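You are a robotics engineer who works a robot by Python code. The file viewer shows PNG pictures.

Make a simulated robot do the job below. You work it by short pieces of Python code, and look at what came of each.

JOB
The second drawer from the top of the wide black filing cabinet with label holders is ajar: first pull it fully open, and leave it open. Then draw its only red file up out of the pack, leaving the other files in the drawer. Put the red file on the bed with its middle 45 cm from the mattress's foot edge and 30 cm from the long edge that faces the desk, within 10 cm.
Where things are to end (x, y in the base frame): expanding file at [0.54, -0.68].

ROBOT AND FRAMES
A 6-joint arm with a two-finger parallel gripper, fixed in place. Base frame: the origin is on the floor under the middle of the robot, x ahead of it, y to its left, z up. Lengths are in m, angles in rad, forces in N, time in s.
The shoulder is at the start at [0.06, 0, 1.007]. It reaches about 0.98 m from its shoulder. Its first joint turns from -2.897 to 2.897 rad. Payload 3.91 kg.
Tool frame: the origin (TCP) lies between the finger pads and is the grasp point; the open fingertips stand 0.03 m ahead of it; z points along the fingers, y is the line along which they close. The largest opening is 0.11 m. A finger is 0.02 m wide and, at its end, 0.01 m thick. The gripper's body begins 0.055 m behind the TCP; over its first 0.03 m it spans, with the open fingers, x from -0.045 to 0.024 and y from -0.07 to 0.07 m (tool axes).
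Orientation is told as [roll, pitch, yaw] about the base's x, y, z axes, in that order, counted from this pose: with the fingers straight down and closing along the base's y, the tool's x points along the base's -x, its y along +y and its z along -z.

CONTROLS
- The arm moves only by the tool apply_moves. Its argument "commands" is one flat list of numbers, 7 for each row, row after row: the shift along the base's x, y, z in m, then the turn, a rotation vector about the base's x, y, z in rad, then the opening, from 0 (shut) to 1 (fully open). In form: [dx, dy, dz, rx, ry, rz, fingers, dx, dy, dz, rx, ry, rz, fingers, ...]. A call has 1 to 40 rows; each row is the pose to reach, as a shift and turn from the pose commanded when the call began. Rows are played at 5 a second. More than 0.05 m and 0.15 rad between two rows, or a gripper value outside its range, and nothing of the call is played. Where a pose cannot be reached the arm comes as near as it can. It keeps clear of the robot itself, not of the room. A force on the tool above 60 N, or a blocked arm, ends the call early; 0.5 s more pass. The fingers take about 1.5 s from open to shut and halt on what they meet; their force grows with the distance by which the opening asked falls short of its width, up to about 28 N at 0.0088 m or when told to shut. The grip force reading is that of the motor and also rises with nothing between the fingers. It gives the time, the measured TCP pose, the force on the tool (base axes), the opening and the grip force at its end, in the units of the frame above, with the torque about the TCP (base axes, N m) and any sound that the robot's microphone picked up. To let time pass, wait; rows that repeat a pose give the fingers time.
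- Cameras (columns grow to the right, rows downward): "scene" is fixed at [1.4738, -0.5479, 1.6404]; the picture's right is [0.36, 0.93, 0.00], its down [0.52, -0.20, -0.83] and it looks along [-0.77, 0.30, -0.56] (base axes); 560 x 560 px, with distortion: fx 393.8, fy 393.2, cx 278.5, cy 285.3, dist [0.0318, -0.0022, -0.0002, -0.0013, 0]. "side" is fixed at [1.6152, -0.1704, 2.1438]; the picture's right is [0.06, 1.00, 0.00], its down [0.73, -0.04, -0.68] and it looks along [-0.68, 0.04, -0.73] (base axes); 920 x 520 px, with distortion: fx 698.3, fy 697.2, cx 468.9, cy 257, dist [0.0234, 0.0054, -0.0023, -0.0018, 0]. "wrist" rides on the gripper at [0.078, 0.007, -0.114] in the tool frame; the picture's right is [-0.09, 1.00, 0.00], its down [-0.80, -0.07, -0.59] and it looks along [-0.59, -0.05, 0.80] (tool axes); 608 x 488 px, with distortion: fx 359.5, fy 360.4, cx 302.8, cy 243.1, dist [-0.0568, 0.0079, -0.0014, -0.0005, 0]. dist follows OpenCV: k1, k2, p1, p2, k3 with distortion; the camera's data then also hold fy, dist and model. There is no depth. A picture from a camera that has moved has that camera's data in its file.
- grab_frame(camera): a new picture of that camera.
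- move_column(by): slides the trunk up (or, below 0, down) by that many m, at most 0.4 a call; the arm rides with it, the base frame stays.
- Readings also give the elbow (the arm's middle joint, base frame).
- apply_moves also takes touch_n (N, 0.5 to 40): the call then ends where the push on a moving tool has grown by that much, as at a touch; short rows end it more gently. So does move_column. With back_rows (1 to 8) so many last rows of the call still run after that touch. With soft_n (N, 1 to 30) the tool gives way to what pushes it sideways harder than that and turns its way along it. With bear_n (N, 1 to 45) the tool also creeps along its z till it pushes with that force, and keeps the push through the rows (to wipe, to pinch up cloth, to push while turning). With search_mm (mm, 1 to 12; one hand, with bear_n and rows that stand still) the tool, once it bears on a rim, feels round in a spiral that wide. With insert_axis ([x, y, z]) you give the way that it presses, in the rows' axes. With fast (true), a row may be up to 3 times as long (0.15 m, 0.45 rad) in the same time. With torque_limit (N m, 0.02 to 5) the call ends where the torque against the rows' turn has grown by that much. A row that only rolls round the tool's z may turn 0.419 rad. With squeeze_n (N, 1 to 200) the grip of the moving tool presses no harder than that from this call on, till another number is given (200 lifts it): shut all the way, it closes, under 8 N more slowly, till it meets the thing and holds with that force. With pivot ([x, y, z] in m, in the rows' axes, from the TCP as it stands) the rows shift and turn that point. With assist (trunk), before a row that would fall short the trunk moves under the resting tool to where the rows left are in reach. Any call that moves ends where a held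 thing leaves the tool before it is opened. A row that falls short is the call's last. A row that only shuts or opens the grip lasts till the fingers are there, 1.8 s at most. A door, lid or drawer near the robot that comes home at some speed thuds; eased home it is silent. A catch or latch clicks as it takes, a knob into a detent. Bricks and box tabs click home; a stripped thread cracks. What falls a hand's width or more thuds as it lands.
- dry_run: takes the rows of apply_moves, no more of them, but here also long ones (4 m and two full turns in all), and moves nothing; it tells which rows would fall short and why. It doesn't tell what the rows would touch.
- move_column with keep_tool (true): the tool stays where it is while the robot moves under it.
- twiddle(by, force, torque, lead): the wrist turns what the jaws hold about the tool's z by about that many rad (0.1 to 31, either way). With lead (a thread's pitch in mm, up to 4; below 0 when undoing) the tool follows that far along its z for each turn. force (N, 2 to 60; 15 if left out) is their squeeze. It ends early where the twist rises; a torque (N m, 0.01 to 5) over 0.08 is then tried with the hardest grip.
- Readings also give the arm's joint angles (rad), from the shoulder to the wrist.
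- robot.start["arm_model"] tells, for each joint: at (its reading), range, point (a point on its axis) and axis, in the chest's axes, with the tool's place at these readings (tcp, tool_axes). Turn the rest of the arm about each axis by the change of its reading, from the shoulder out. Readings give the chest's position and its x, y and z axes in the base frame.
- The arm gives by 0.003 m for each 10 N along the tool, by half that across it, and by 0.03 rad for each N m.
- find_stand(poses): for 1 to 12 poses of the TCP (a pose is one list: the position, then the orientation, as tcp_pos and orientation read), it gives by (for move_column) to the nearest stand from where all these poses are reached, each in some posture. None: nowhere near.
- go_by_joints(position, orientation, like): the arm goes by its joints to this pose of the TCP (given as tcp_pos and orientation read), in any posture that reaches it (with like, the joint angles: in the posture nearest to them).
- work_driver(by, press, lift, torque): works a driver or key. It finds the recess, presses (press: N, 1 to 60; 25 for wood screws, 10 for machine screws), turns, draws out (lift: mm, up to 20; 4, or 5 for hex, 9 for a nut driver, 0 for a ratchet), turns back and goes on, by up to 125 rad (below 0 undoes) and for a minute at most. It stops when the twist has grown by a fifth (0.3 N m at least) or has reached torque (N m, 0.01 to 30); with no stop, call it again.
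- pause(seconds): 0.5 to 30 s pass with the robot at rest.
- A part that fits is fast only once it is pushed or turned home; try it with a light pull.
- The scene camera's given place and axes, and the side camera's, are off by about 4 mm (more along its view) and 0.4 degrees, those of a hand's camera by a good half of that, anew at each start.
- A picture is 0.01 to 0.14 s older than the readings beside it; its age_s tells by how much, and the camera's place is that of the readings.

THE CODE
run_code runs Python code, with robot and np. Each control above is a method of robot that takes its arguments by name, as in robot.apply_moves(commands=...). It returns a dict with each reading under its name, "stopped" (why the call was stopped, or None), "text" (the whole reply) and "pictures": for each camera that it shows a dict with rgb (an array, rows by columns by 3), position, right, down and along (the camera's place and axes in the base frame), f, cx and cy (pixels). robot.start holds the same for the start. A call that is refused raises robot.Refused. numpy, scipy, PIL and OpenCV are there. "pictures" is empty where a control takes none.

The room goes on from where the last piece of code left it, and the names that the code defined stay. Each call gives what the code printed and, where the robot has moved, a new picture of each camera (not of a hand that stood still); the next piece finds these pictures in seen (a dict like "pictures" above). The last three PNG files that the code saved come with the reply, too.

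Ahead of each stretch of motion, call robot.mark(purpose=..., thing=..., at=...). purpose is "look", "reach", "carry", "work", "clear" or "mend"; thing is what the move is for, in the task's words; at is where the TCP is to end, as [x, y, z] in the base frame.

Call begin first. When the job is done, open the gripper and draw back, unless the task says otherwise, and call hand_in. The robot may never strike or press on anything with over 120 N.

Request:
begin()

```text
The code runs in /workdir/runs/start0.
time_s: 0.0
tcp_pos: [0.4254, 0.3842, 1.0547]
orientation: [-0.001, 0.001, -0.001]
wrist_force: [-0.2, 0.4, -0.6]
torque: [0.03, -0.01, 0.03]
opening: 0.1101
finger_force: 0.1
joint angles: [-0.81, 0.361, 0.0, 1.628, 0.0, 1.152, 0.81]
elbow: [0.1817, 0.1274, 1.369]
trunk travel left (down, up): [-0.432, 0.178]
chest position: [0.0001, 0.0001, 1.0159]
chest axes: [[1.0, 0.0003, -0.0001], [-0.0003, 1.0, -0.0001], [0.0001, 0.0001, 1.0]]
at 0 s; pictures: scene, wrist, side
```

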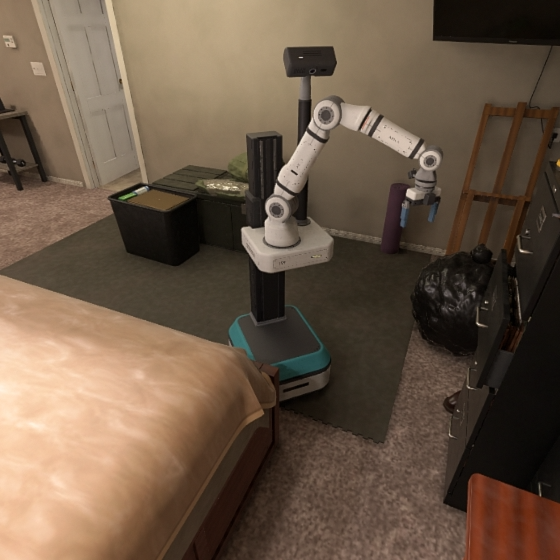

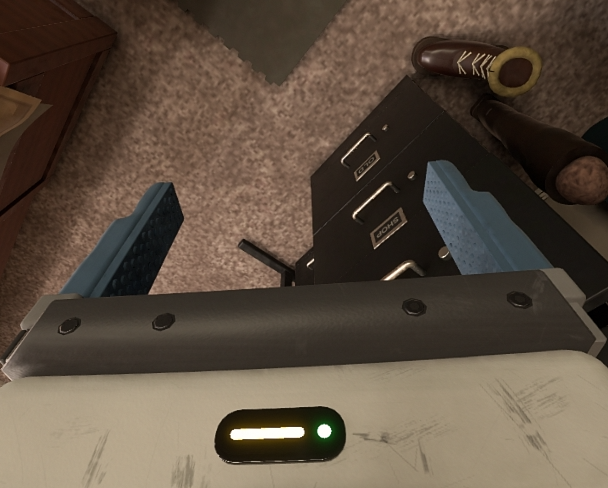

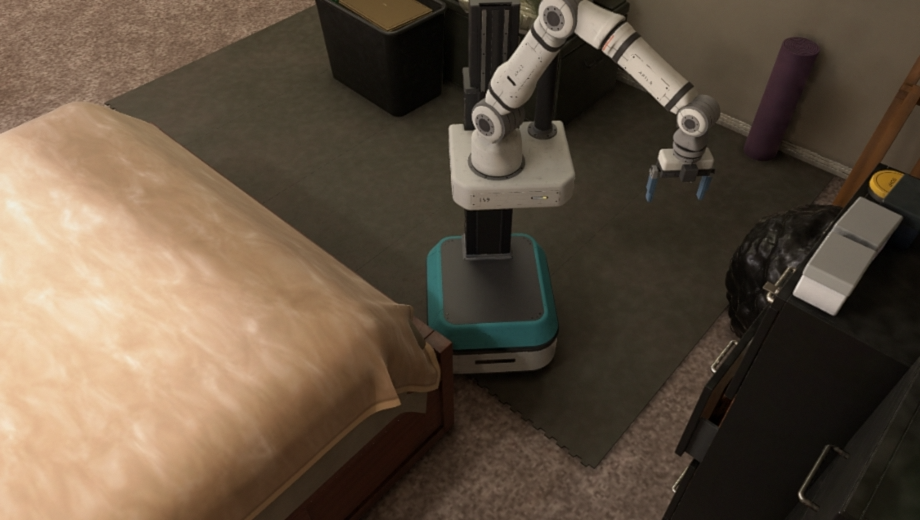

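```python
import numpy as np, cv2
from PIL import Image
print(robot.start.keys())
print(robot.start['arm_model'])
P=robot.start['pictures']
for k,v in P.items():
    print(k,{a:b for a,b in v.items() if a!='rgb'})
def crop(pic,box,s,name,gam=0.6):
    im=pic['rgb'] if isinstance(pic,dict) else pic
    x0,y0,x1,y1=box
    c=im[y0:y1,x0:x1].astype(np.float32)/255
    c=(c**gam*255).astype(np.uint8)
    c=cv2.resize(c,None,fx=s,fy=s,interpolation=cv2.INTER_CUBIC)
    Image.fromarray(c).save(name)
crop(P['scene'],(420,150,560,520),4,'a.png')
crop(P['side'],(650,150,920,520),4,'b.png')
crop(P['wrist'],(220,40,608,300),3,'c.png')
```

```text
dict_keys(['stopped', 'text', 'time_s', 'tcp_pos', 'orientation', 'wrist_force', 'torque', 'opening', 'finger_force', 'joint angles', 'elbow', 'trunk travel left (down, up)', 'chest position', 'chest axes', 'pictures', 'arm_model'])
{'at': [-0.81001, 0.36163, 0.0, 1.62787, 0.0, 1.15209, 0.80948], 'range': [[-2.86234, 2.86234], [-1.46608, 2.05949], [0.0, 0.0], [0.03491, 2.56563], [-2.86234, 2.86234], [-2.00713, 2.00713], [-3.00197, 3.00197]], 'point': [[0.0599, -0.0001, -0.1688], [0.0599, -0.0001, -0.0088], [0.0892, 0.0307, 0.1034], [0.1818, 0.128, 0.3519], [0.267, 0.2175, 0.3384], [0.4255, 0.384, 0.2361], [0.4255, 0.384, 0.1661]], 'axis': [[0.0001, 0.0001, -1.0], [-0.7243, 0.6895, 0.0], [0.0, 0.0, 0.0], [-0.7243, 0.6895, 0.0], [0.63, 0.6618, -0.4064], [-0.7243, 0.6895, -0.0001], [0.0001, 0.0, -1.0]], 'slides': [False, False, False, False, False, False, False], 'tcp': [0.4255, 0.384, 0.0311], 'tool_axes': [[-1.0, -0.0005, -0.0001], [-0.0005, 1.0, 0.0], [0.0001, 0.0, -1.0]]}
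scene {'position': array([ 1.4738, -0.5479,  1.6404]), 'right': array([0.359 , 0.9334, 0.    ]), 'down': array([ 0.5205, -0.2002, -0.83  ]), 'along': array([-0.7747,  0.298 , -0.5577]), 'f': 393.8, 'cx': 278.5, 'cy': 285.3, 'fy': 393.2, 'dist': array([ 0.0318, -0.0022, -0.0002, -0.0013,  0.    ]), 'model': 'radial', 'age_s': 0.099}
wrist {'position': array([0.3474, 0.391 , 1.1699]), 'right': array([ 0.0861,  0.9963, -0.0018]), 'down': array([ 0.8009, -0.0681,  0.5949]), 'along': array([ 0.5927, -0.0526, -0.8037]), 'f': 359.5, 'cx': 302.8, 'cy': 243.1, 'fy': 360.4, 'dist': array([-0.0568,  0.0079, -0.0014, -0.0005,  0.    ]), 'model': 'radial', 'age_s': 0.037}
side {'position': array([ 1.6152, -0.1704,  2.1438]), 'right': array([0.0583, 0.9983, 0.    ]), 'down': array([ 0.732 , -0.0428, -0.6799]), 'along': array([-0.6788,  0.0397, -0.7333]), 'f': 698.3, 'cx': 468.9, 'cy': 257.0, 'fy': 697.2, 'dist': array([ 0.0234,  0.0054, -0.0023, -0.0018,  0.    ]), 'model': 'radial', 'age_s': 0.105}
at 0 s; pictures: a.png, b.png, c.png
```

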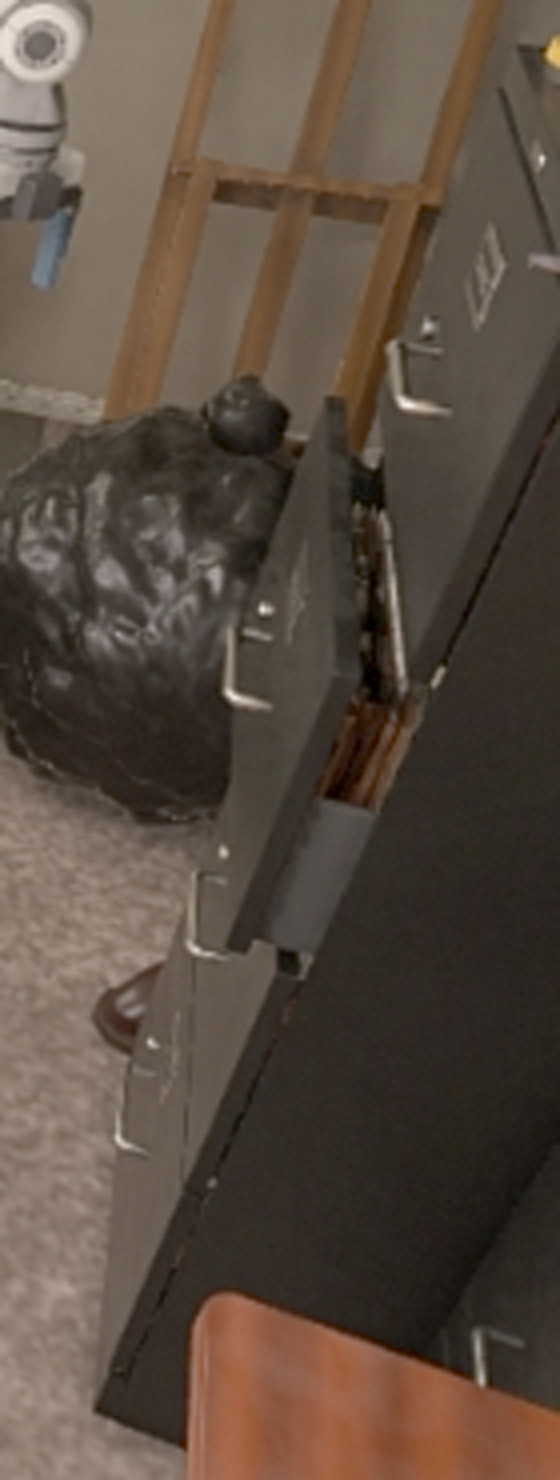

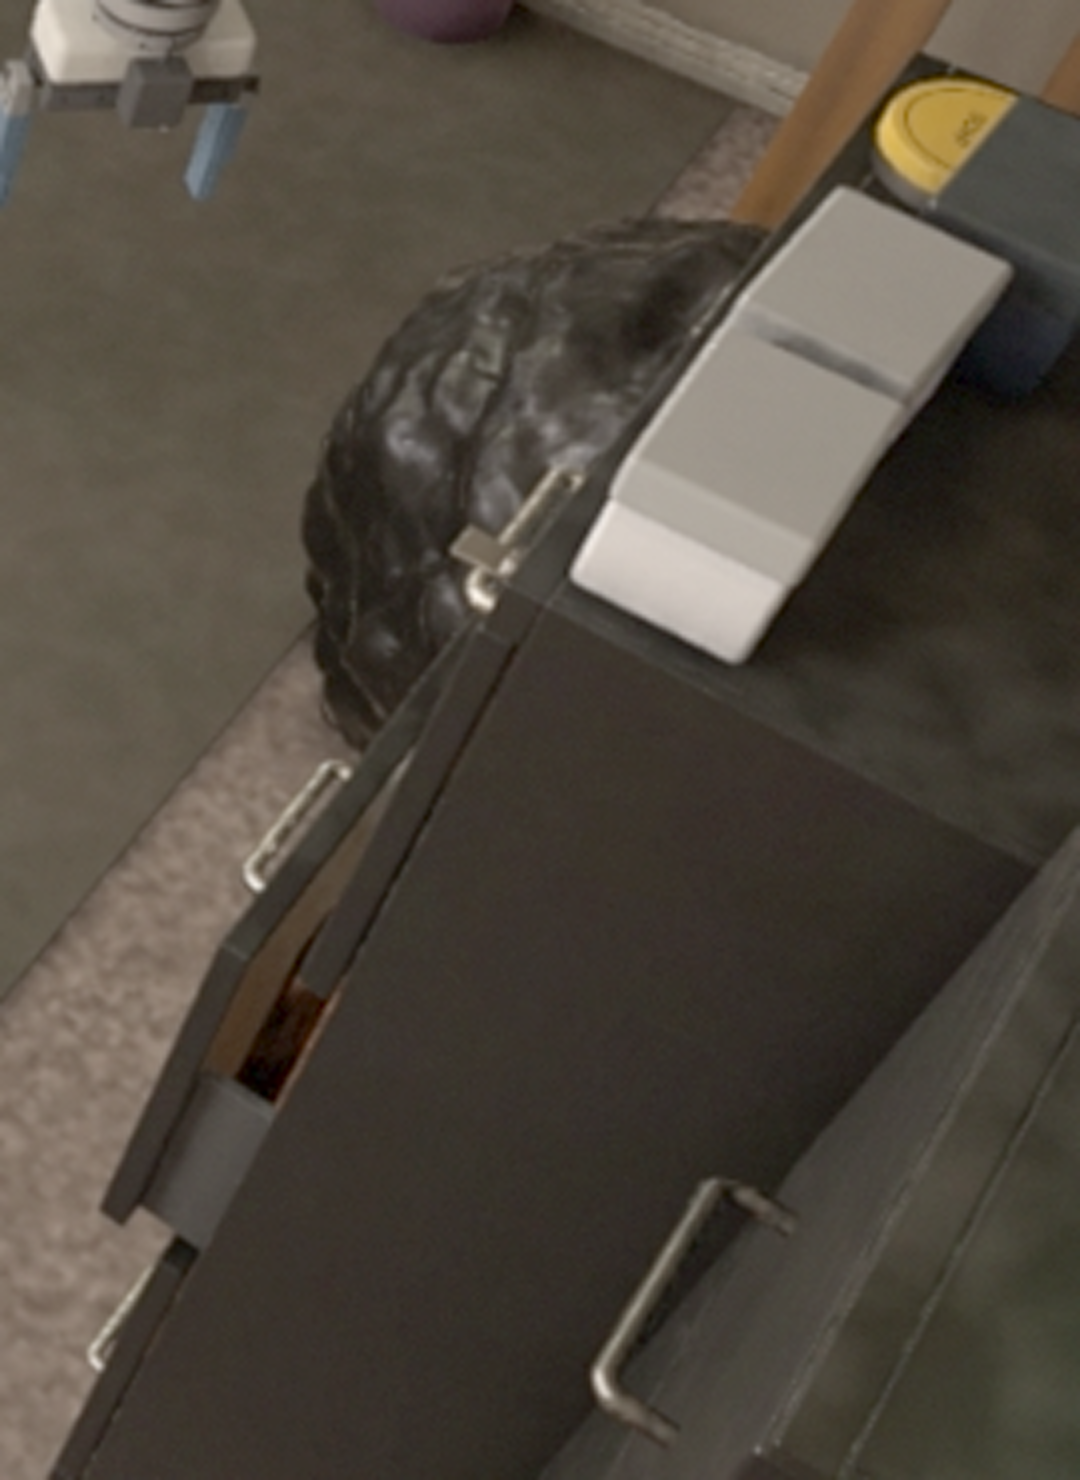

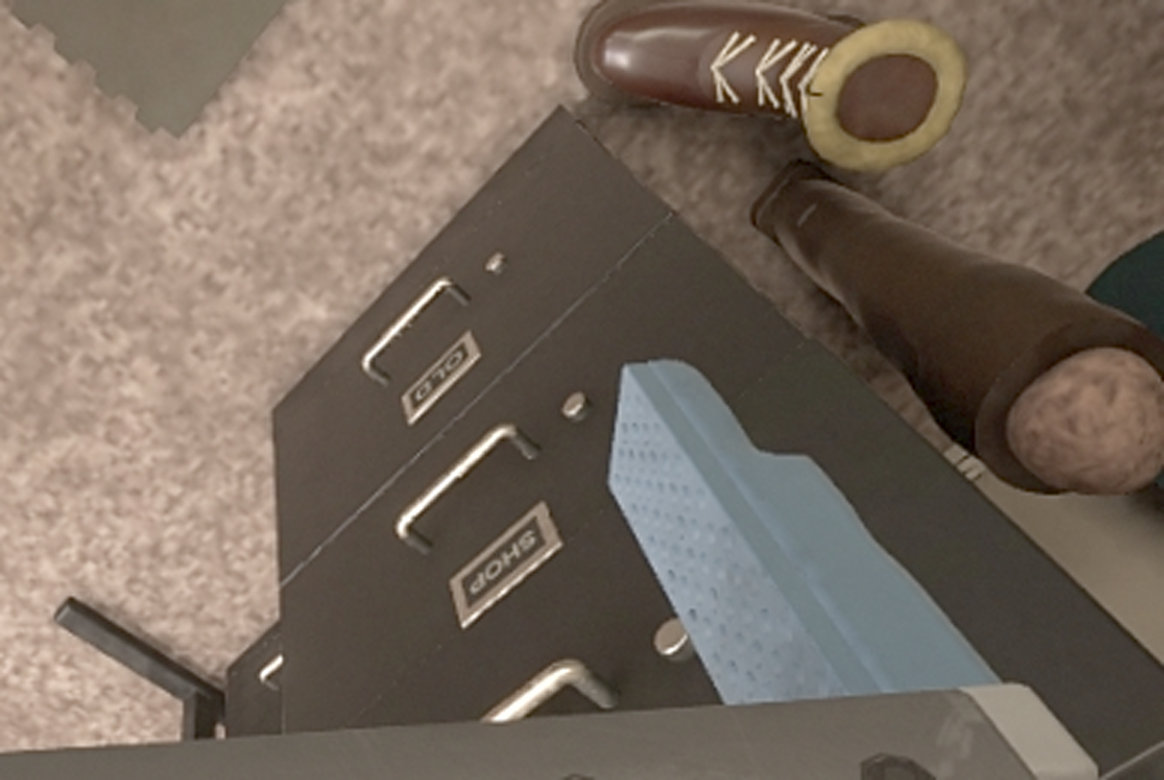

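```python
def ray(pic,u,v):
    K=np.array([[pic['f'],0,pic['cx']],[0,pic.get('fy',pic['f']),pic['cy']],[0,0,1]])
    p=cv2.undistortPoints(np.array([[[u,v]]],float),K,np.array(pic['dist'],float))[0,0]
    d=p[0]*np.array(pic['right'])+p[1]*np.array(pic['down'])+np.array(pic['along'])
    return np.array(pic['position']),d/np.linalg.norm(d)
def tri(*obs):
    A=np.zeros((3,3));b=np.zeros(3);R=[]
    for pic,u,v in obs:
        o,d=ray(pic,u,v);M=np.eye(3)-np.outer(d,d);A+=M;b+=M@o;R.append((o,M))
    x=np.linalg.solve(A,b)
    return x,[round(float(np.linalg.norm(M@(x-o))),4) for o,M in R]
def onz(pic,u,v,z):
    o,d=ray(pic,u,v);return o+d*(z-o[2])/d[2]
def proj(pic,X):
    X=np.atleast_2d(X)-np.array(pic['position'])
    c=np.stack([X@pic['right'],X@pic['down'],X@pic['along']],1)
    K=np.array([[pic['f'],0,pic['cx']],[0,pic.get('fy',pic['f']),pic['cy']],[0,0,1]])
    return cv2.projectPoints(c,np.zeros(3),np.zeros(3),K,np.array(pic['dist'],float))[0][:,0]
np.set_printoptions(precision=4,suppress=True)
S,D,W=P['scene'],P['side'],P['wrist']
sc=lambda x,y:(S,420+(x+.5)/4-.5,150+(y+.5)/4-.5)
sd=lambda x,y:(D,650+(x+.5)/4-.5,150+(y+.5)/4-.5)
wr=lambda x,y:(W,220+(x+.5)/3-.5,40+(y+.5)/3-.5)
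print('h2 far',tri(sc(232,632),sd(333,766),wr(568,668)))
print('h2 near',tri(sc(230,692),sd(250,872)))
print('h3 far',tri(sc(194,875),wr(508,431)))
print('h3 near',tri(sc(192,945),sd(95,1355),wr(402,526)))
print('h4 near',tri(sc(120,1140),wr(368,361)))
print('h1 far',tri(sc(394,347),sd(563,472)))
print('d2 top near',tri(sc(337,672),sd(224,942)))
print('d2 bot near',tri(sc(228,947),sd(102,1210)))
print('cab floor near',tri(sc(95,1410),wr(273,412)), onz(*wr(273,412),0), onz(*wr(561,104),0))
print('button',tri(sc(265,609),wr(670,638)))
print('mat corner',tri((S,383,442),(D,592,467),wr(178,138)))
print('bed post',tri((S,277,368),(D,452,343)))
crop(S,(0,250,330,560),3,'a.png',0.9)
crop(D,(0,80,520,520),2,'b.png',0.9)
crop(S,(230,30,470,290),4,'c.png',0.8)
```

```text
h2 far (array([0.6755, 0.5122, 0.79  ]), [0.0049, 0.0032, 0.0034])
h2 near (array([0.7534, 0.4357, 0.8034]), [0.0019, 0.0019])
h3 far (array([0.705 , 0.5411, 0.5018]), [0.0035, 0.0035])
h3 near (array([0.8154, 0.4463, 0.4651]), [0.0619, 0.0788, 0.0281])
h4 near (array([0.7757, 0.4707, 0.2131]), [0.0067, 0.0067])
h1 far (array([0.7056, 0.5394, 1.0821]), [0.0037, 0.0037])
d2 top near (array([0.8918, 0.3421, 0.9553]), [0.0025, 0.0025])
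d2 bot near (array([0.8956, 0.3394, 0.6836]), [0.0024, 0.0024])
cab floor near (array([0.9185, 0.373 , 0.0139]), [0.0065, 0.0065]) [ 0.9209  0.3676 -0.    ] [0.6027 0.6842 0.    ]
button (array([0.6642, 0.5595, 0.7901]), [0.006, 0.006])
mat corner (array([0.6028, 0.2953, 0.0195]), [0.0086, 0.0067, 0.0029])
bed post (array([ 0.4176, -0.1489,  0.4825]), [0.0014, 0.0014])
at 0 s; pictures: a.png, b.png, c.png
```

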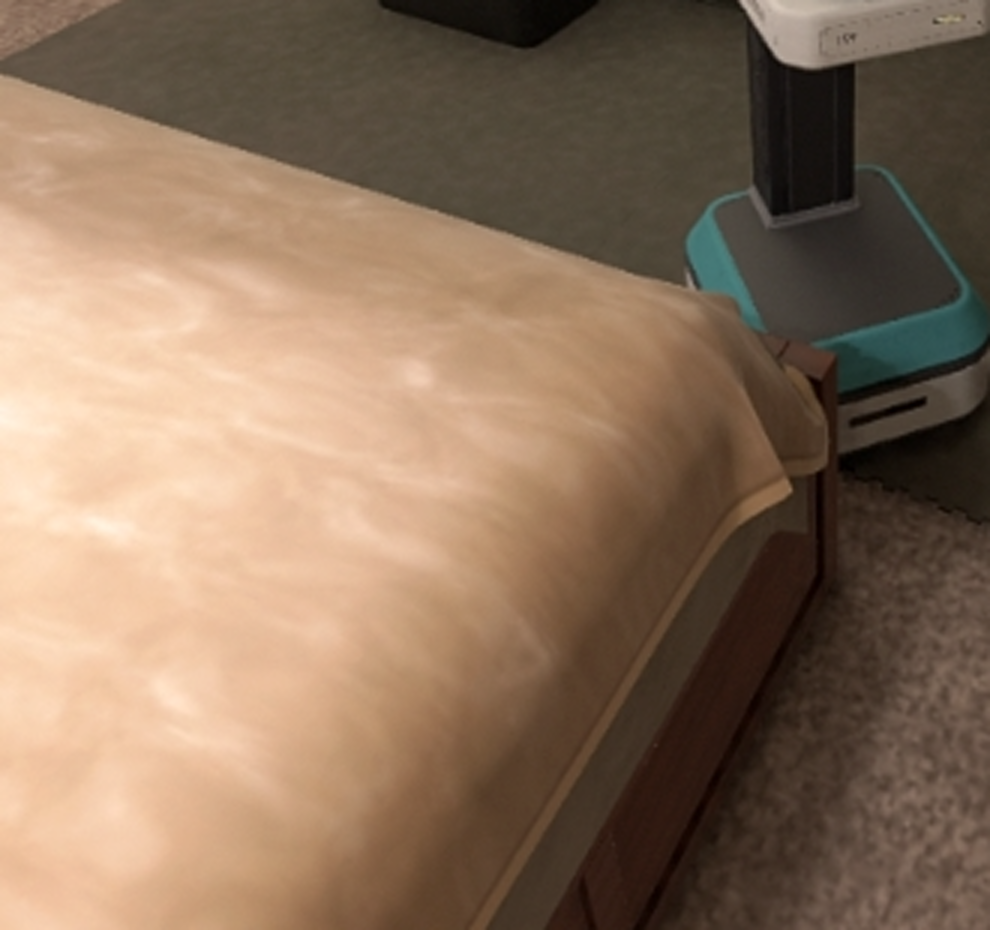

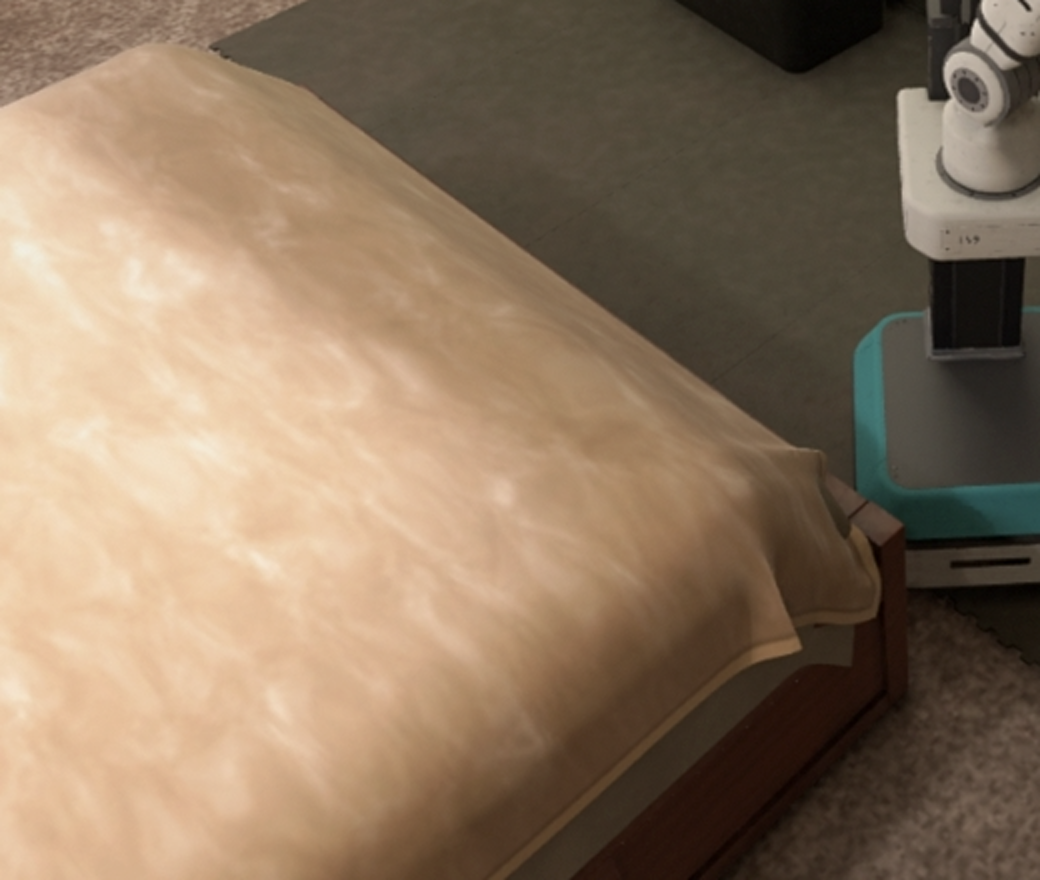

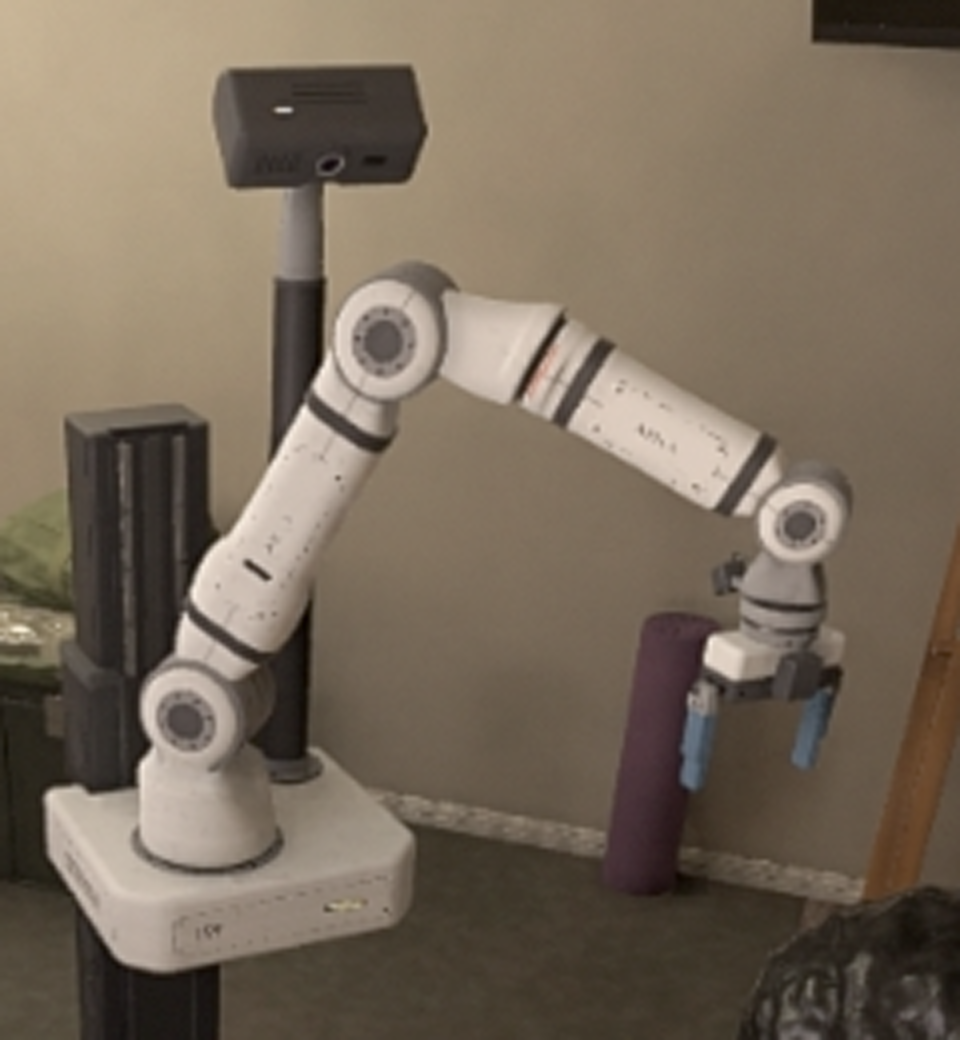

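```python
from scipy.spatial.transform import Rotation as Rot, Slerp
from scipy.optimize import least_squares
ang=np.radians(45.1)
A=np.array([np.cos(ang),np.sin(ang),0]);T=np.array([np.sin(ang),-np.cos(ang),0]);Z=np.array([0,0,1.])
def cab(a,t,z): return a*A+t*T+z*Z
def tocab(p): return np.array([p@A,p@T,p[2]])
R0=np.diag([-1.,1,-1])
def rpy(R): return Rot.from_matrix(R@R0.T).as_euler('xyz')
def fromrpy(o): return Rot.from_euler('xyz',o).as_matrix()@R0
def Rh(phi,yaw=0):
    z=np.cos(phi)*A-np.sin(phi)*Z; y=np.sin(phi)*A+np.cos(phi)*Z; x=np.cross(y,z)
    return np.stack([x,y,z],1)@Rot.from_rotvec([0,yaw,0]).as_matrix()
M=robot.start['arm_model']
def fk(q,col=0):
    R=np.eye(3);p=np.zeros(3);pts=[]
    for i in range(7):
        ax=np.array(M['axis'][i]);pt=np.array(M['point'][i])
        pts.append(R@pt+p)
        if i==2: continue
        Ri=Rot.from_rotvec(ax*(q[i]-M['at'][i])).as_matrix()
        p=p+R@(pt-Ri@pt);R=R@Ri
    off=np.array([0,0,1.0159+col])
    return R@np.array(M['tcp'])+p+off,R@np.array(M['tool_axes']).T,np.array(pts)+off
print(fk(M['at'])[0])
idx=[0,1,3,4,5,6]
def ik(p,R,col=0,q0=None):
    q0=np.array(M['at'] if q0 is None else q0,float)
    def f(x):
        q=np.zeros(7);q[idx]=x;pp,RR,_=fk(q,col)
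        return np.r_[pp-p,0.3*Rot.from_matrix(RR@R.T).as_rotvec()]
    r=least_squares(f,q0[idx]);q=np.zeros(7);q[idx]=r.x
    rg=np.array(M['range'])
    return q,np.linalg.norm(r.fun),bool(np.all((q>=rg[:,0]-1e-6)&(q<=rg[:,1]+1e-6)))
print('chest', tri((S,270,273),(D,463,209)),tri((S,333,240),(D,574,180)))
for ph in (20,35,45,55):
  for yaw in (0,0.35):
    R=Rh(np.radians(ph),yaw)
    for aend in (0.5,0.42,0.35):
        r=robot.find_stand(poses=[list(cab(a,0.17,0.8))+list(rpy(R)) for a in np.linspace(0.84,aend,5)])
        print(ph,yaw,aend,r['text'][:200])
```

```text
[0.4255 0.384  1.047 ]
chest (array([ 0.194 , -0.099 ,  0.7968]), [0.0085, 0.0085]) (array([0.1564, 0.2077, 0.8647]), [0.0001, 0.0001])
20 0 0.5 by: 0.0
20 0 0.42 by: 0.1
20 0 0.35 by: None
20 0.35 0.5 by: 0.0
20 0.35 0.42 by: 0.0
20 0.35 0.35 by: 0.1
35 0 0.5 by: 0.0
35 0 0.42 by: 0.1
35 0 0.35 by: None
35 0.35 0.5 by: 0.0
35 0.35 0.42 by: 0.0
35 0.35 0.35 by: 0.1
45 0 0.5 by: 0.0
45 0 0.42 by: 0.1
45 0 0.35 by: None
45 0.35 0.5 by: 0.0
45 0.35 0.42 by: 0.0
45 0.35 0.35 by: 0.1
55 0 0.5 by: 0.0
55 0 0.42 by: -0.1
55 0 0.35 by: None
55 0.35 0.5 by: 0.0
55 0.35 0.42 by: 0.0
55 0.35 0.35 by: 0.1
at 0 s; pictures: scene, wrist, side
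```

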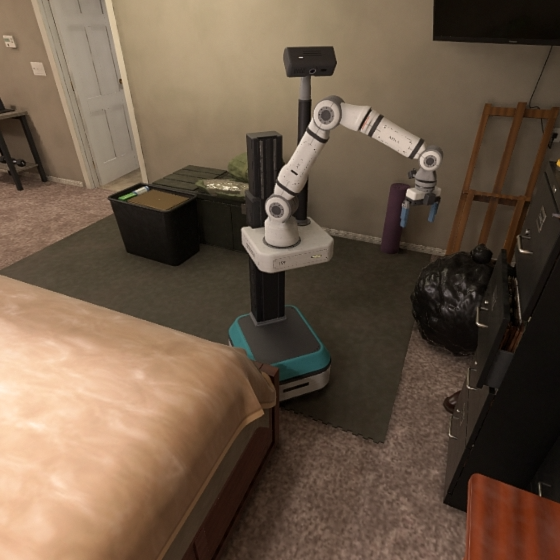

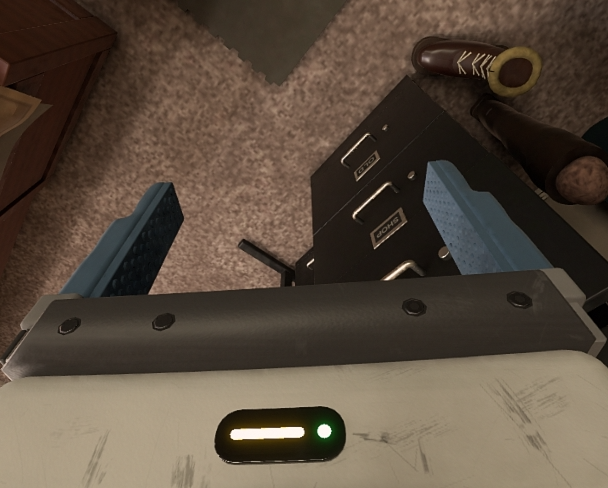

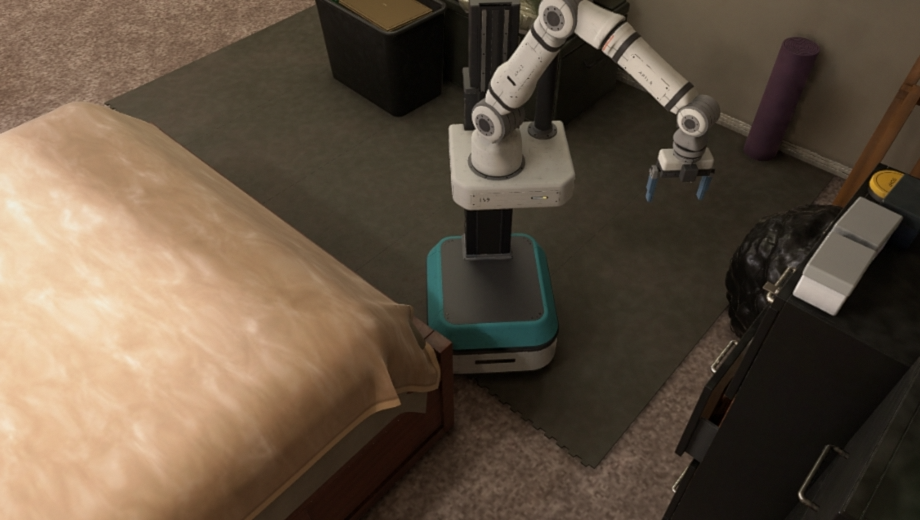

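```python
for ph,yaw,col in [(35,0.35,0.15),(35,0.35,0.0),(45,0.35,0.1),(45,0,0.1),(25,0.45,0.1),(30,0.5,0.0)]:
    R=Rh(np.radians(ph),yaw);print(ph,yaw,col,'z',tocab(R[:,2]))
    q=np.array(M['at'])
    sl=Slerp([0,1],Rot.from_matrix([R0,R]))
    p0=np.array(robot.start['tcp_pos']);p1=cab(0.76,0.17,0.84)
    for s in np.linspace(0,1,8):
        q,e,ok=ik(p0+(p1-p0)*s,sl(s).as_matrix(),col,q)
    for a in (0.84,0.75,0.65,0.55,0.45,0.4,0.35,0.3):
        q,e,ok=ik(cab(a,0.18,0.8),R,col,q)
        print('  ',a,np.round(q,2),round(e,4),ok,'wrist',np.round(fk(q,col)[2][5],3))
crop(S,(465,290,505,340),20,'a.png')
crop(D,(700,330,750,385),20,'b.png')
crop(W,(370,235,460,290),12,'c.png')
```

```text
35 0.35 0.15 z [ 0.7695 -0.3429 -0.5388]
   0.84 [-0.47  1.46  0.    0.97  1.78  0.61 -0.47] 0.0 True wrist [0.659 0.307 0.91 ]
   0.75 [-0.43  1.3   0.    1.4   2.05  0.73 -0.87] 0.0 True wrist [0.595 0.243 0.91 ]
   0.65 [-0.35  1.2   0.    1.74  2.18  0.88 -1.14] 0.0 True wrist [0.525 0.172 0.91 ]
   0.55 [-0.25  1.16  0.    2.01  2.2   1.02 -1.37] 0.0 True wrist [0.454 0.101 0.91 ]
   0.45 [-0.09  1.17  0.    2.23  2.15  1.13 -1.59] 0.0 True wrist [0.384 0.03  0.91 ]
   0.4 [ 0.02  1.19  0.    2.32  2.1   1.16 -1.71] 0.0 True wrist [ 0.348 -0.005  0.91 ]
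   0.35 [ 0.16  1.22  0.    2.39  2.02  1.15 -1.84] 0.0 True wrist [ 0.313 -0.04   0.91 ]
   0.3 [ 0.34  1.25  0.    2.44  1.92  1.11 -1.96] 0.0 True wrist [ 0.278 -0.076  0.91 ]
35 0.35 0.0 z [ 0.7695 -0.3429 -0.5388]
   0.84 [-0.47  1.14  0.    1.19  1.65  0.6  -0.31] 0.0 True wrist [0.659 0.307 0.91 ]
   0.75 [-0.43  0.98  0.    1.58  1.9   0.68 -0.67] 0.0 True wrist [0.595 0.243 0.91 ]
   0.65 [-0.35  0.85  0.    1.92  2.04  0.79 -0.94] 0.0 True wrist [0.525 0.172 0.91 ]
   0.55 [-0.25  0.77  0.    2.2   2.08  0.91 -1.15] 0.0 True wrist [0.454 0.101 0.91 ]
   0.45 [-0.09  0.73  0.    2.43  2.04  1.01 -1.35] 0.0 True wrist [0.384 0.03  0.91 ]
   0.4 [ 0.02  0.72  0.    2.53  1.98  1.04 -1.46] 0.0 True wrist [ 0.348 -0.005  0.91 ]
   0.35 [ 0.16  0.73  0.    2.62  1.9   1.06 -1.57] 0.0 False wrist [ 0.313 -0.04   0.91 ]
   0.3 [ 0.34  0.74  0.    2.68  1.78  1.04 -1.67] 0.0 False wrist [ 0.278 -0.076  0.91 ]
45 0.35 0.1 z [ 0.6642 -0.3429 -0.6642]
   0.84 [-0.48  1.34  0.    0.99  1.35  0.57  0.01] 0.0 True wrist [0.674 0.322 0.936]
   0.75 [-0.44  1.16  0.    1.43  1.72  0.59 -0.47] 0.0 True wrist [0.611 0.258 0.936]
   0.65 [-0.37  1.04  0.    1.78  1.96  0.68 -0.85] 0.0 True wrist [0.54  0.187 0.936]
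   0.55 [-0.28  0.97  0.    2.07  2.08  0.79 -1.13] 0.0 True wrist [0.469 0.116 0.936]
   0.45 [-0.13  0.95  0.    2.31  2.1   0.9  -1.38] 0.0 True wrist [0.399 0.046 0.936]
   0.4 [-0.03  0.96  0.    2.41  2.08  0.94 -1.5 ] 0.0 True wrist [0.364 0.01  0.936]
   0.35 [ 0.09  0.98  0.    2.49  2.03  0.95 -1.64] 0.0 True wrist [ 0.328 -0.025  0.936]
   0.3 [ 0.25  1.01  0.    2.56  1.96  0.94 -1.77] 0.0 True wrist [ 0.293 -0.061  0.936]
45 0 0.1 z [ 0.7071 -0.     -0.7071]
   0.84 [-0.58  1.26  0.    1.16  1.86  0.15 -0.44] 0.0 True wrist [0.618 0.365 0.945]
   0.75 [-0.55  1.1   0.    1.56  2.6   0.33 -1.22] 0.0 True wrist [0.555 0.302 0.945]
   0.65 [-0.5   0.99  0.    1.9   2.75  0.55 -1.44] 0.0 True wrist [0.484 0.231 0.945]
   0.55 [-0.42  0.93  0.    2.19  2.77  0.77 -1.56] 0.0 True wrist [0.413 0.16  0.945]
   0.45 [-0.3   0.94  0.    2.44  2.74  0.99 -1.7 ] 0.0 True wrist [0.343 0.089 0.945]
   0.4 [-0.21  0.96  0.    2.54  2.7   1.11 -1.79] 0.0 True wrist [0.308 0.054 0.945]
   0.35 [-0.09  1.01  0.    2.64  2.63  1.21 -1.91] 0.0 False wrist [0.272 0.018 0.945]
   0.3 [ 0.1   1.08  0.    2.71  2.53  1.27 -2.08] 0.0 False wrist [ 0.237 -0.017  0.945]
25 0.45 0.1 z [ 0.8161 -0.435  -0.3805]
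   0.84 [-0.44  1.41  0.    1.03  1.89  0.81 -0.64] 0.0 True wrist [0.666 0.286 0.878]
   0.75 [-0.39  1.26  0.    1.44  2.04  0.93 -0.94] 0.0 True wrist [0.602 0.223 0.878]
   0.65 [-0.31  1.16  0.    1.77  2.09  1.07 -1.18] 0.0 True wrist [0.531 0.152 0.878]
   0.55 [-0.2   1.12  0.    2.04  2.07  1.19 -1.38] 0.0 True wrist [0.461 0.081 0.878]
   0.45 [-0.03  1.12  0.    2.25  1.97  1.26 -1.6 ] 0.0 True wrist [0.39  0.01  0.878]
   0.4 [ 0.09  1.14  0.    2.33  1.89  1.27 -1.71] 0.0 True wrist [ 0.355 -0.025  0.878]
   0.35 [ 0.23  1.16  0.    2.4   1.79  1.24 -1.81] 0.0 True wrist [ 0.32  -0.061  0.878]
   0.3 [ 0.4   1.19  0.    2.45  1.67  1.18 -1.9 ] 0.0 True wrist [ 0.284 -0.096  0.878]
30 0.5 0.0 z [ 0.76   -0.4794 -0.4388]
   0.84 [-0.44  1.21  0.    1.11  1.64  0.8  -0.35] 0.0 True wrist [0.68  0.288 0.89 ]
   0.75 [-0.38  1.04  0.    1.52  1.81  0.87 -0.66] 0.0 True wrist [0.617 0.224 0.89 ]
   0.65 [-0.31  0.92  0.    1.85  1.9   0.96 -0.91] 0.0 True wrist [0.546 0.154 0.89 ]
   0.55 [-0.2   0.83  0.    2.13  1.9   1.05 -1.12] 0.0 True wrist [0.475 0.083 0.89 ]
   0.45 [-0.03  0.79  0.    2.36  1.83  1.12 -1.31] 0.0 True wrist [0.405 0.012 0.89 ]
   0.4 [ 0.08  0.79  0.    2.45  1.76  1.13 -1.41] 0.0 True wrist [ 0.369 -0.023  0.89 ]
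   0.35 [ 0.21  0.79  0.    2.53  1.67  1.13 -1.51] 0.0 True wrist [ 0.334 -0.059  0.89 ]
   0.3 [ 0.38  0.8   0.    2.59  1.55  1.09 -1.59] 0.0 False wrist [ 0.299 -0.094  0.89 ]
at 0 s; pictures: a.png, b.png, c.png
```

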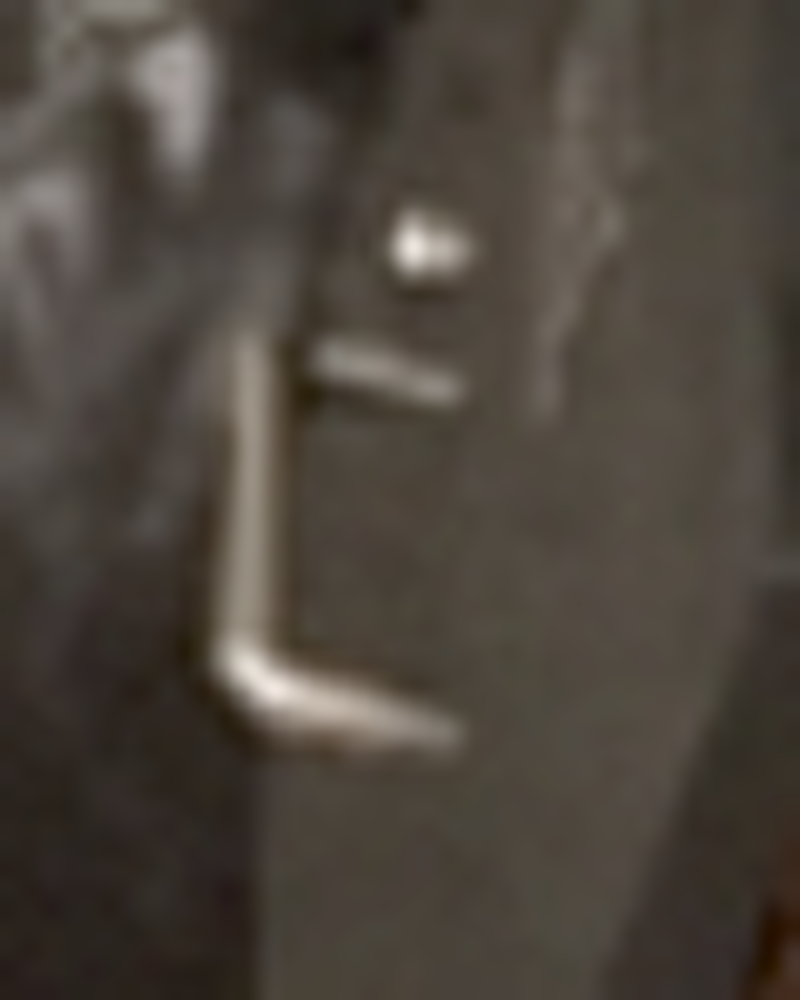

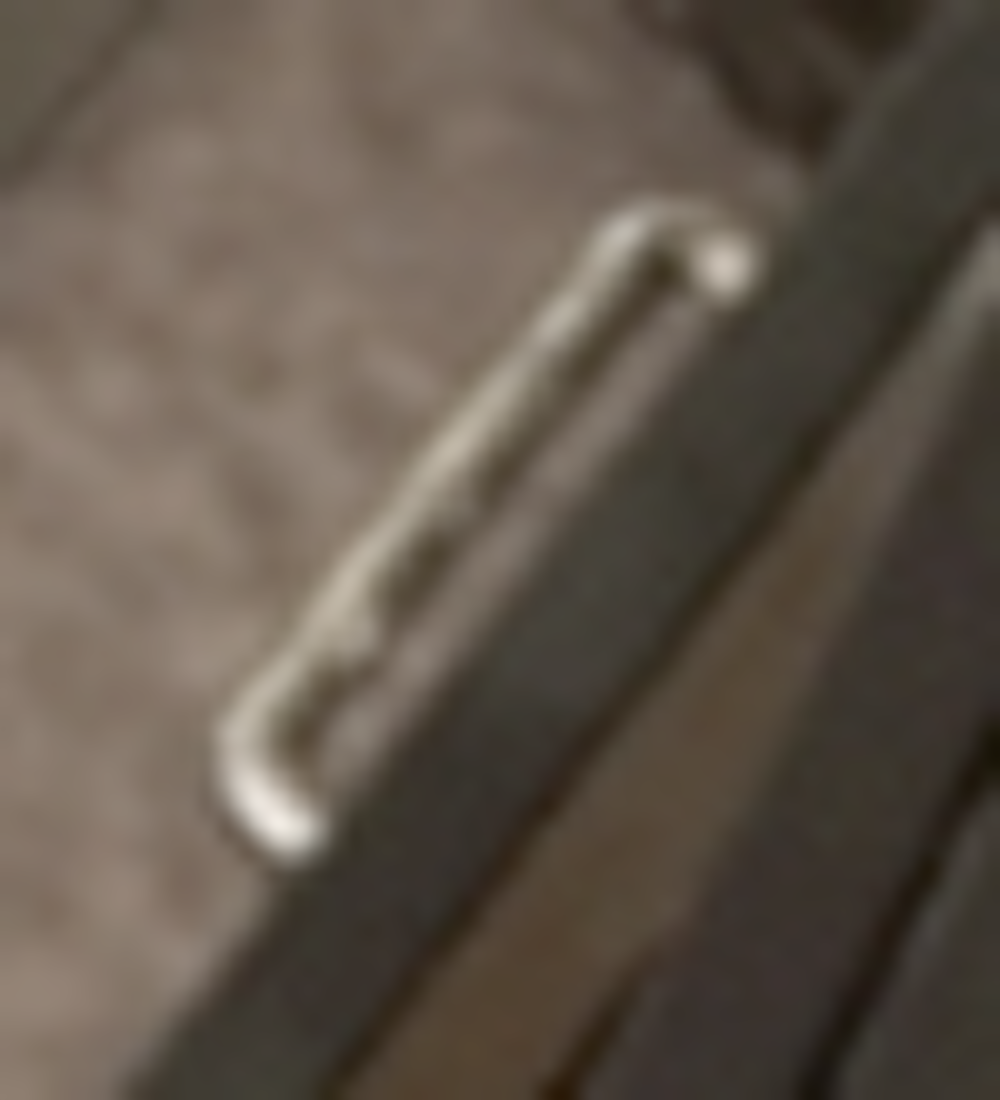

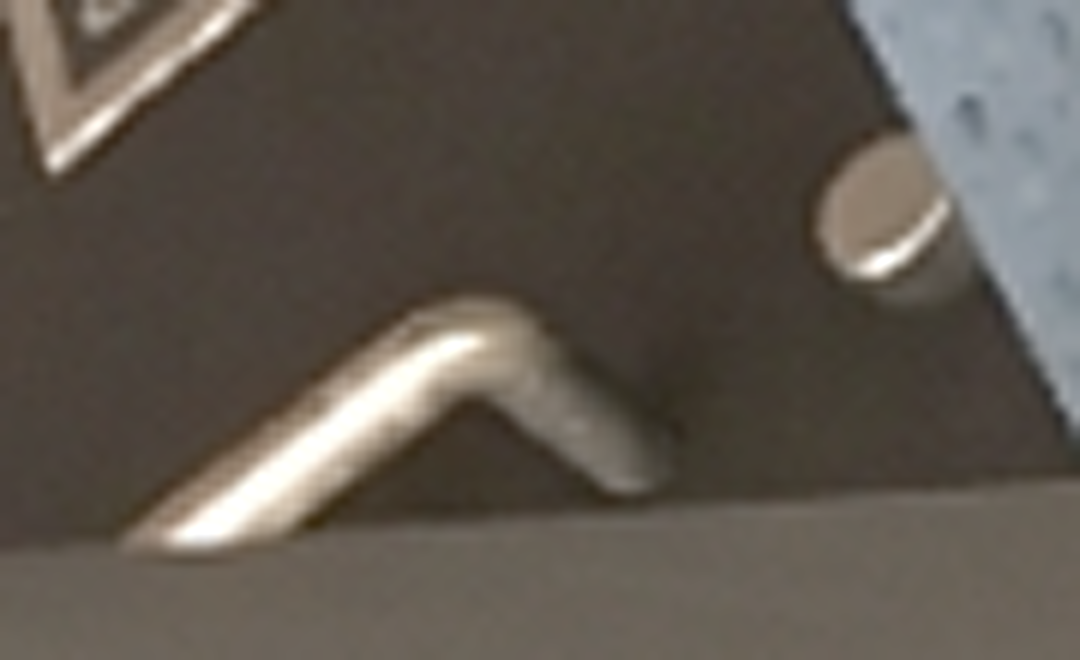

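```python
from scipy.interpolate import CubicSpline, PchipInterpolator
st={'p':np.array(robot.start['tcp_pos']),'R':fromrpy(robot.start['orientation']),'g':1.0}
def rows_of(poses):
    out=[]
    for p,R,g in poses:
        out+=list(p-st['p'])+list(Rot.from_matrix(R@st['R'].T).as_rotvec())+[float(np.clip(g,0,1))]
    return [float(x) for x in out]
def path(wps,v=0.035,w=0.1,nmin=3,ease=True):
    # wps: list of (p,R,g); smooth curve through them from the commanded pose
    W_=[(st['p'],st['R'],st['g'])]+list(wps)
    d=[max(np.linalg.norm(b[0]-a[0])/v,Rot.from_matrix(b[1]@a[1].T).magnitude()/w,1e-3) for a,b in zip(W_[:-1],W_[1:])]
    s=np.r_[0,np.cumsum(d)]
    cp=PchipInterpolator(s,np.array([tocab(x[0]) for x in W_])) if len(W_)>2 else (lambda u: tocab(W_[0][0]+(W_[1][0]-W_[0][0])*u/s[-1]))
    sl=Slerp(s,Rot.from_matrix([x[1] for x in W_]))
    n=max(nmin,int(np.ceil(s[-1]))+(2 if ease else 0))
    wt=np.ones(n)
    if ease and n>=5: wt[[0,-1]]=0.35;wt[[1,-2]]=0.75
    u=np.clip(np.cumsum(wt)/wt.sum()*s[-1],0,s[-1])
    return [(cab(*cp(x)),sl(x).as_matrix(),np.interp(x,s,[k[2] for k in W_])) for x in u]
def play(poses,**kw):
    global last
    r=robot.apply_moves(commands=rows_of(poses),**kw);last=r
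    st['p'],st['R'],st['g']=poses[-1]
    if r['stopped'] or 'soft_n' in kw or 'bear_n' in kw:
        st['p']=np.array(r['tcp_pos']);st['R']=fromrpy(r['orientation'])
    print(r['text']);print('cab tcp',tocab(np.array(r['tcp_pos'])),'cab F',tocab(np.array(r['wrist_force'])))
    return r
RH=Rh(np.radians(35),0.35)
H=cab(0.838,0.172,0.797)
pre=H-0.085*RH[:,2]
robot.mark(purpose='reach',thing='handle of the second drawer of the filing cabinet',at=[float(x) for x in H-0.012*RH[:,2]])
r=robot.move_column(by=0.1,keep_tool=True);print(r['text'])
st['p']=np.array(r['tcp_pos']);st['R']=fromrpy(r['orientation'])
ps=path([(pre,RH,0.34)])
d=robot.dry_run(commands=rows_of(ps));print(d)
```

```text
time_s: 2.2
tcp_pos: [0.4257, 0.384, 1.0545]
orientation: [-0.001, 0.001, -0.001]
wrist_force: [-0.3, 0.4, -0.7]
torque: [-0.02, 0.01, 0.01]
opening: 0.1101
finger_force: 0.2
joint angles: [-0.81, 0.466, 0.0, 1.758, 0.0, 0.92, 0.808]
elbow: [0.2069, 0.1562, 1.4467]
trunk travel left (down, up): [-0.532, 0.078]
chest position: [-0.0002, -0.0001, 1.114]
chest axes: [[1.0, 0.0003, -0.0001], [-0.0003, 1.0, -0.0001], [0.0001, 0.0001, 1.0]]
{'stopped': None, 'text': 'every row is in reach', 'every row is in reach': '', 'pictures': {}}
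at 2 s; pictures: scene, wrist, side
```

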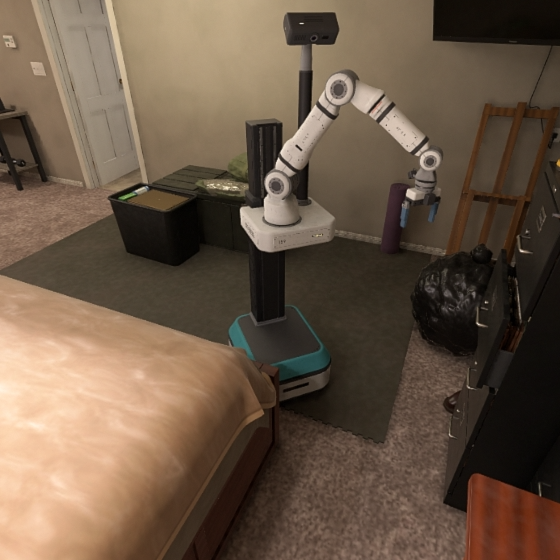

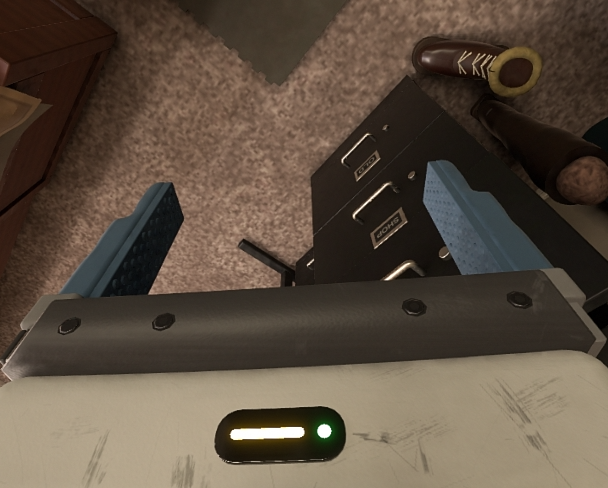

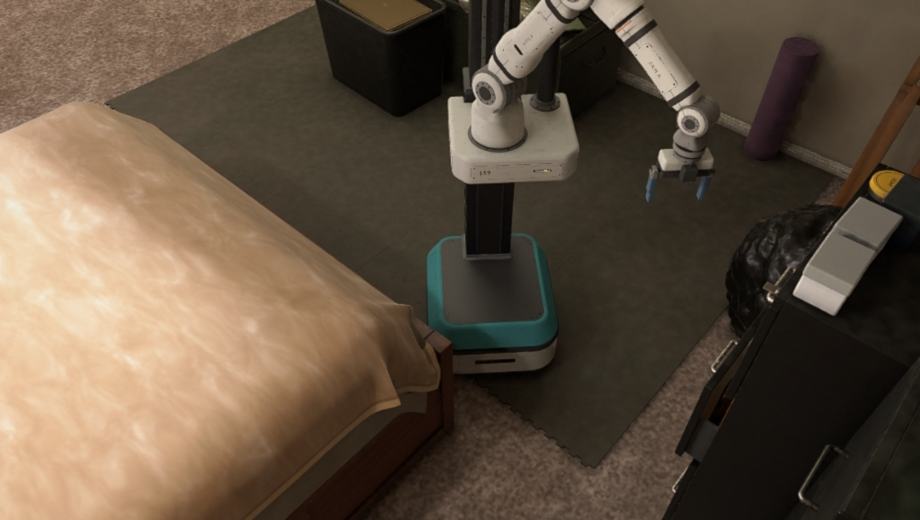

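```python
r=play(ps)
```

```text
time_s: 6.2
tcp_pos: [0.6863, 0.4053, 0.8432]
orientation: [0.988, 0.194, -0.497]
wrist_force: [0.6, -0.4, 0.4]
torque: [0.0, 0.03, 0.02]
opening: 0.0365
finger_force: 0.0
joint angles: [-0.408, 1.154, 0.0, 1.408, 1.89, 0.684, -0.674]
elbow: [0.4132, 0.1502, 1.2295]
joints allow a turn about the tool's z of: [3.665, -2.269]
trunk travel left (down, up): [-0.532, 0.078]
chest position: [0.0, -0.0001, 1.114]
chest axes: [[1.0, 0.0003, -0.0003], [-0.0003, 1.0, -0.0001], [0.0003, 0.0001, 1.0]]
cab tcp [0.7715 0.2    0.8432] cab F [0.1402 0.7074 0.4   ]
at 6 s; pictures: scene, wrist, side
```

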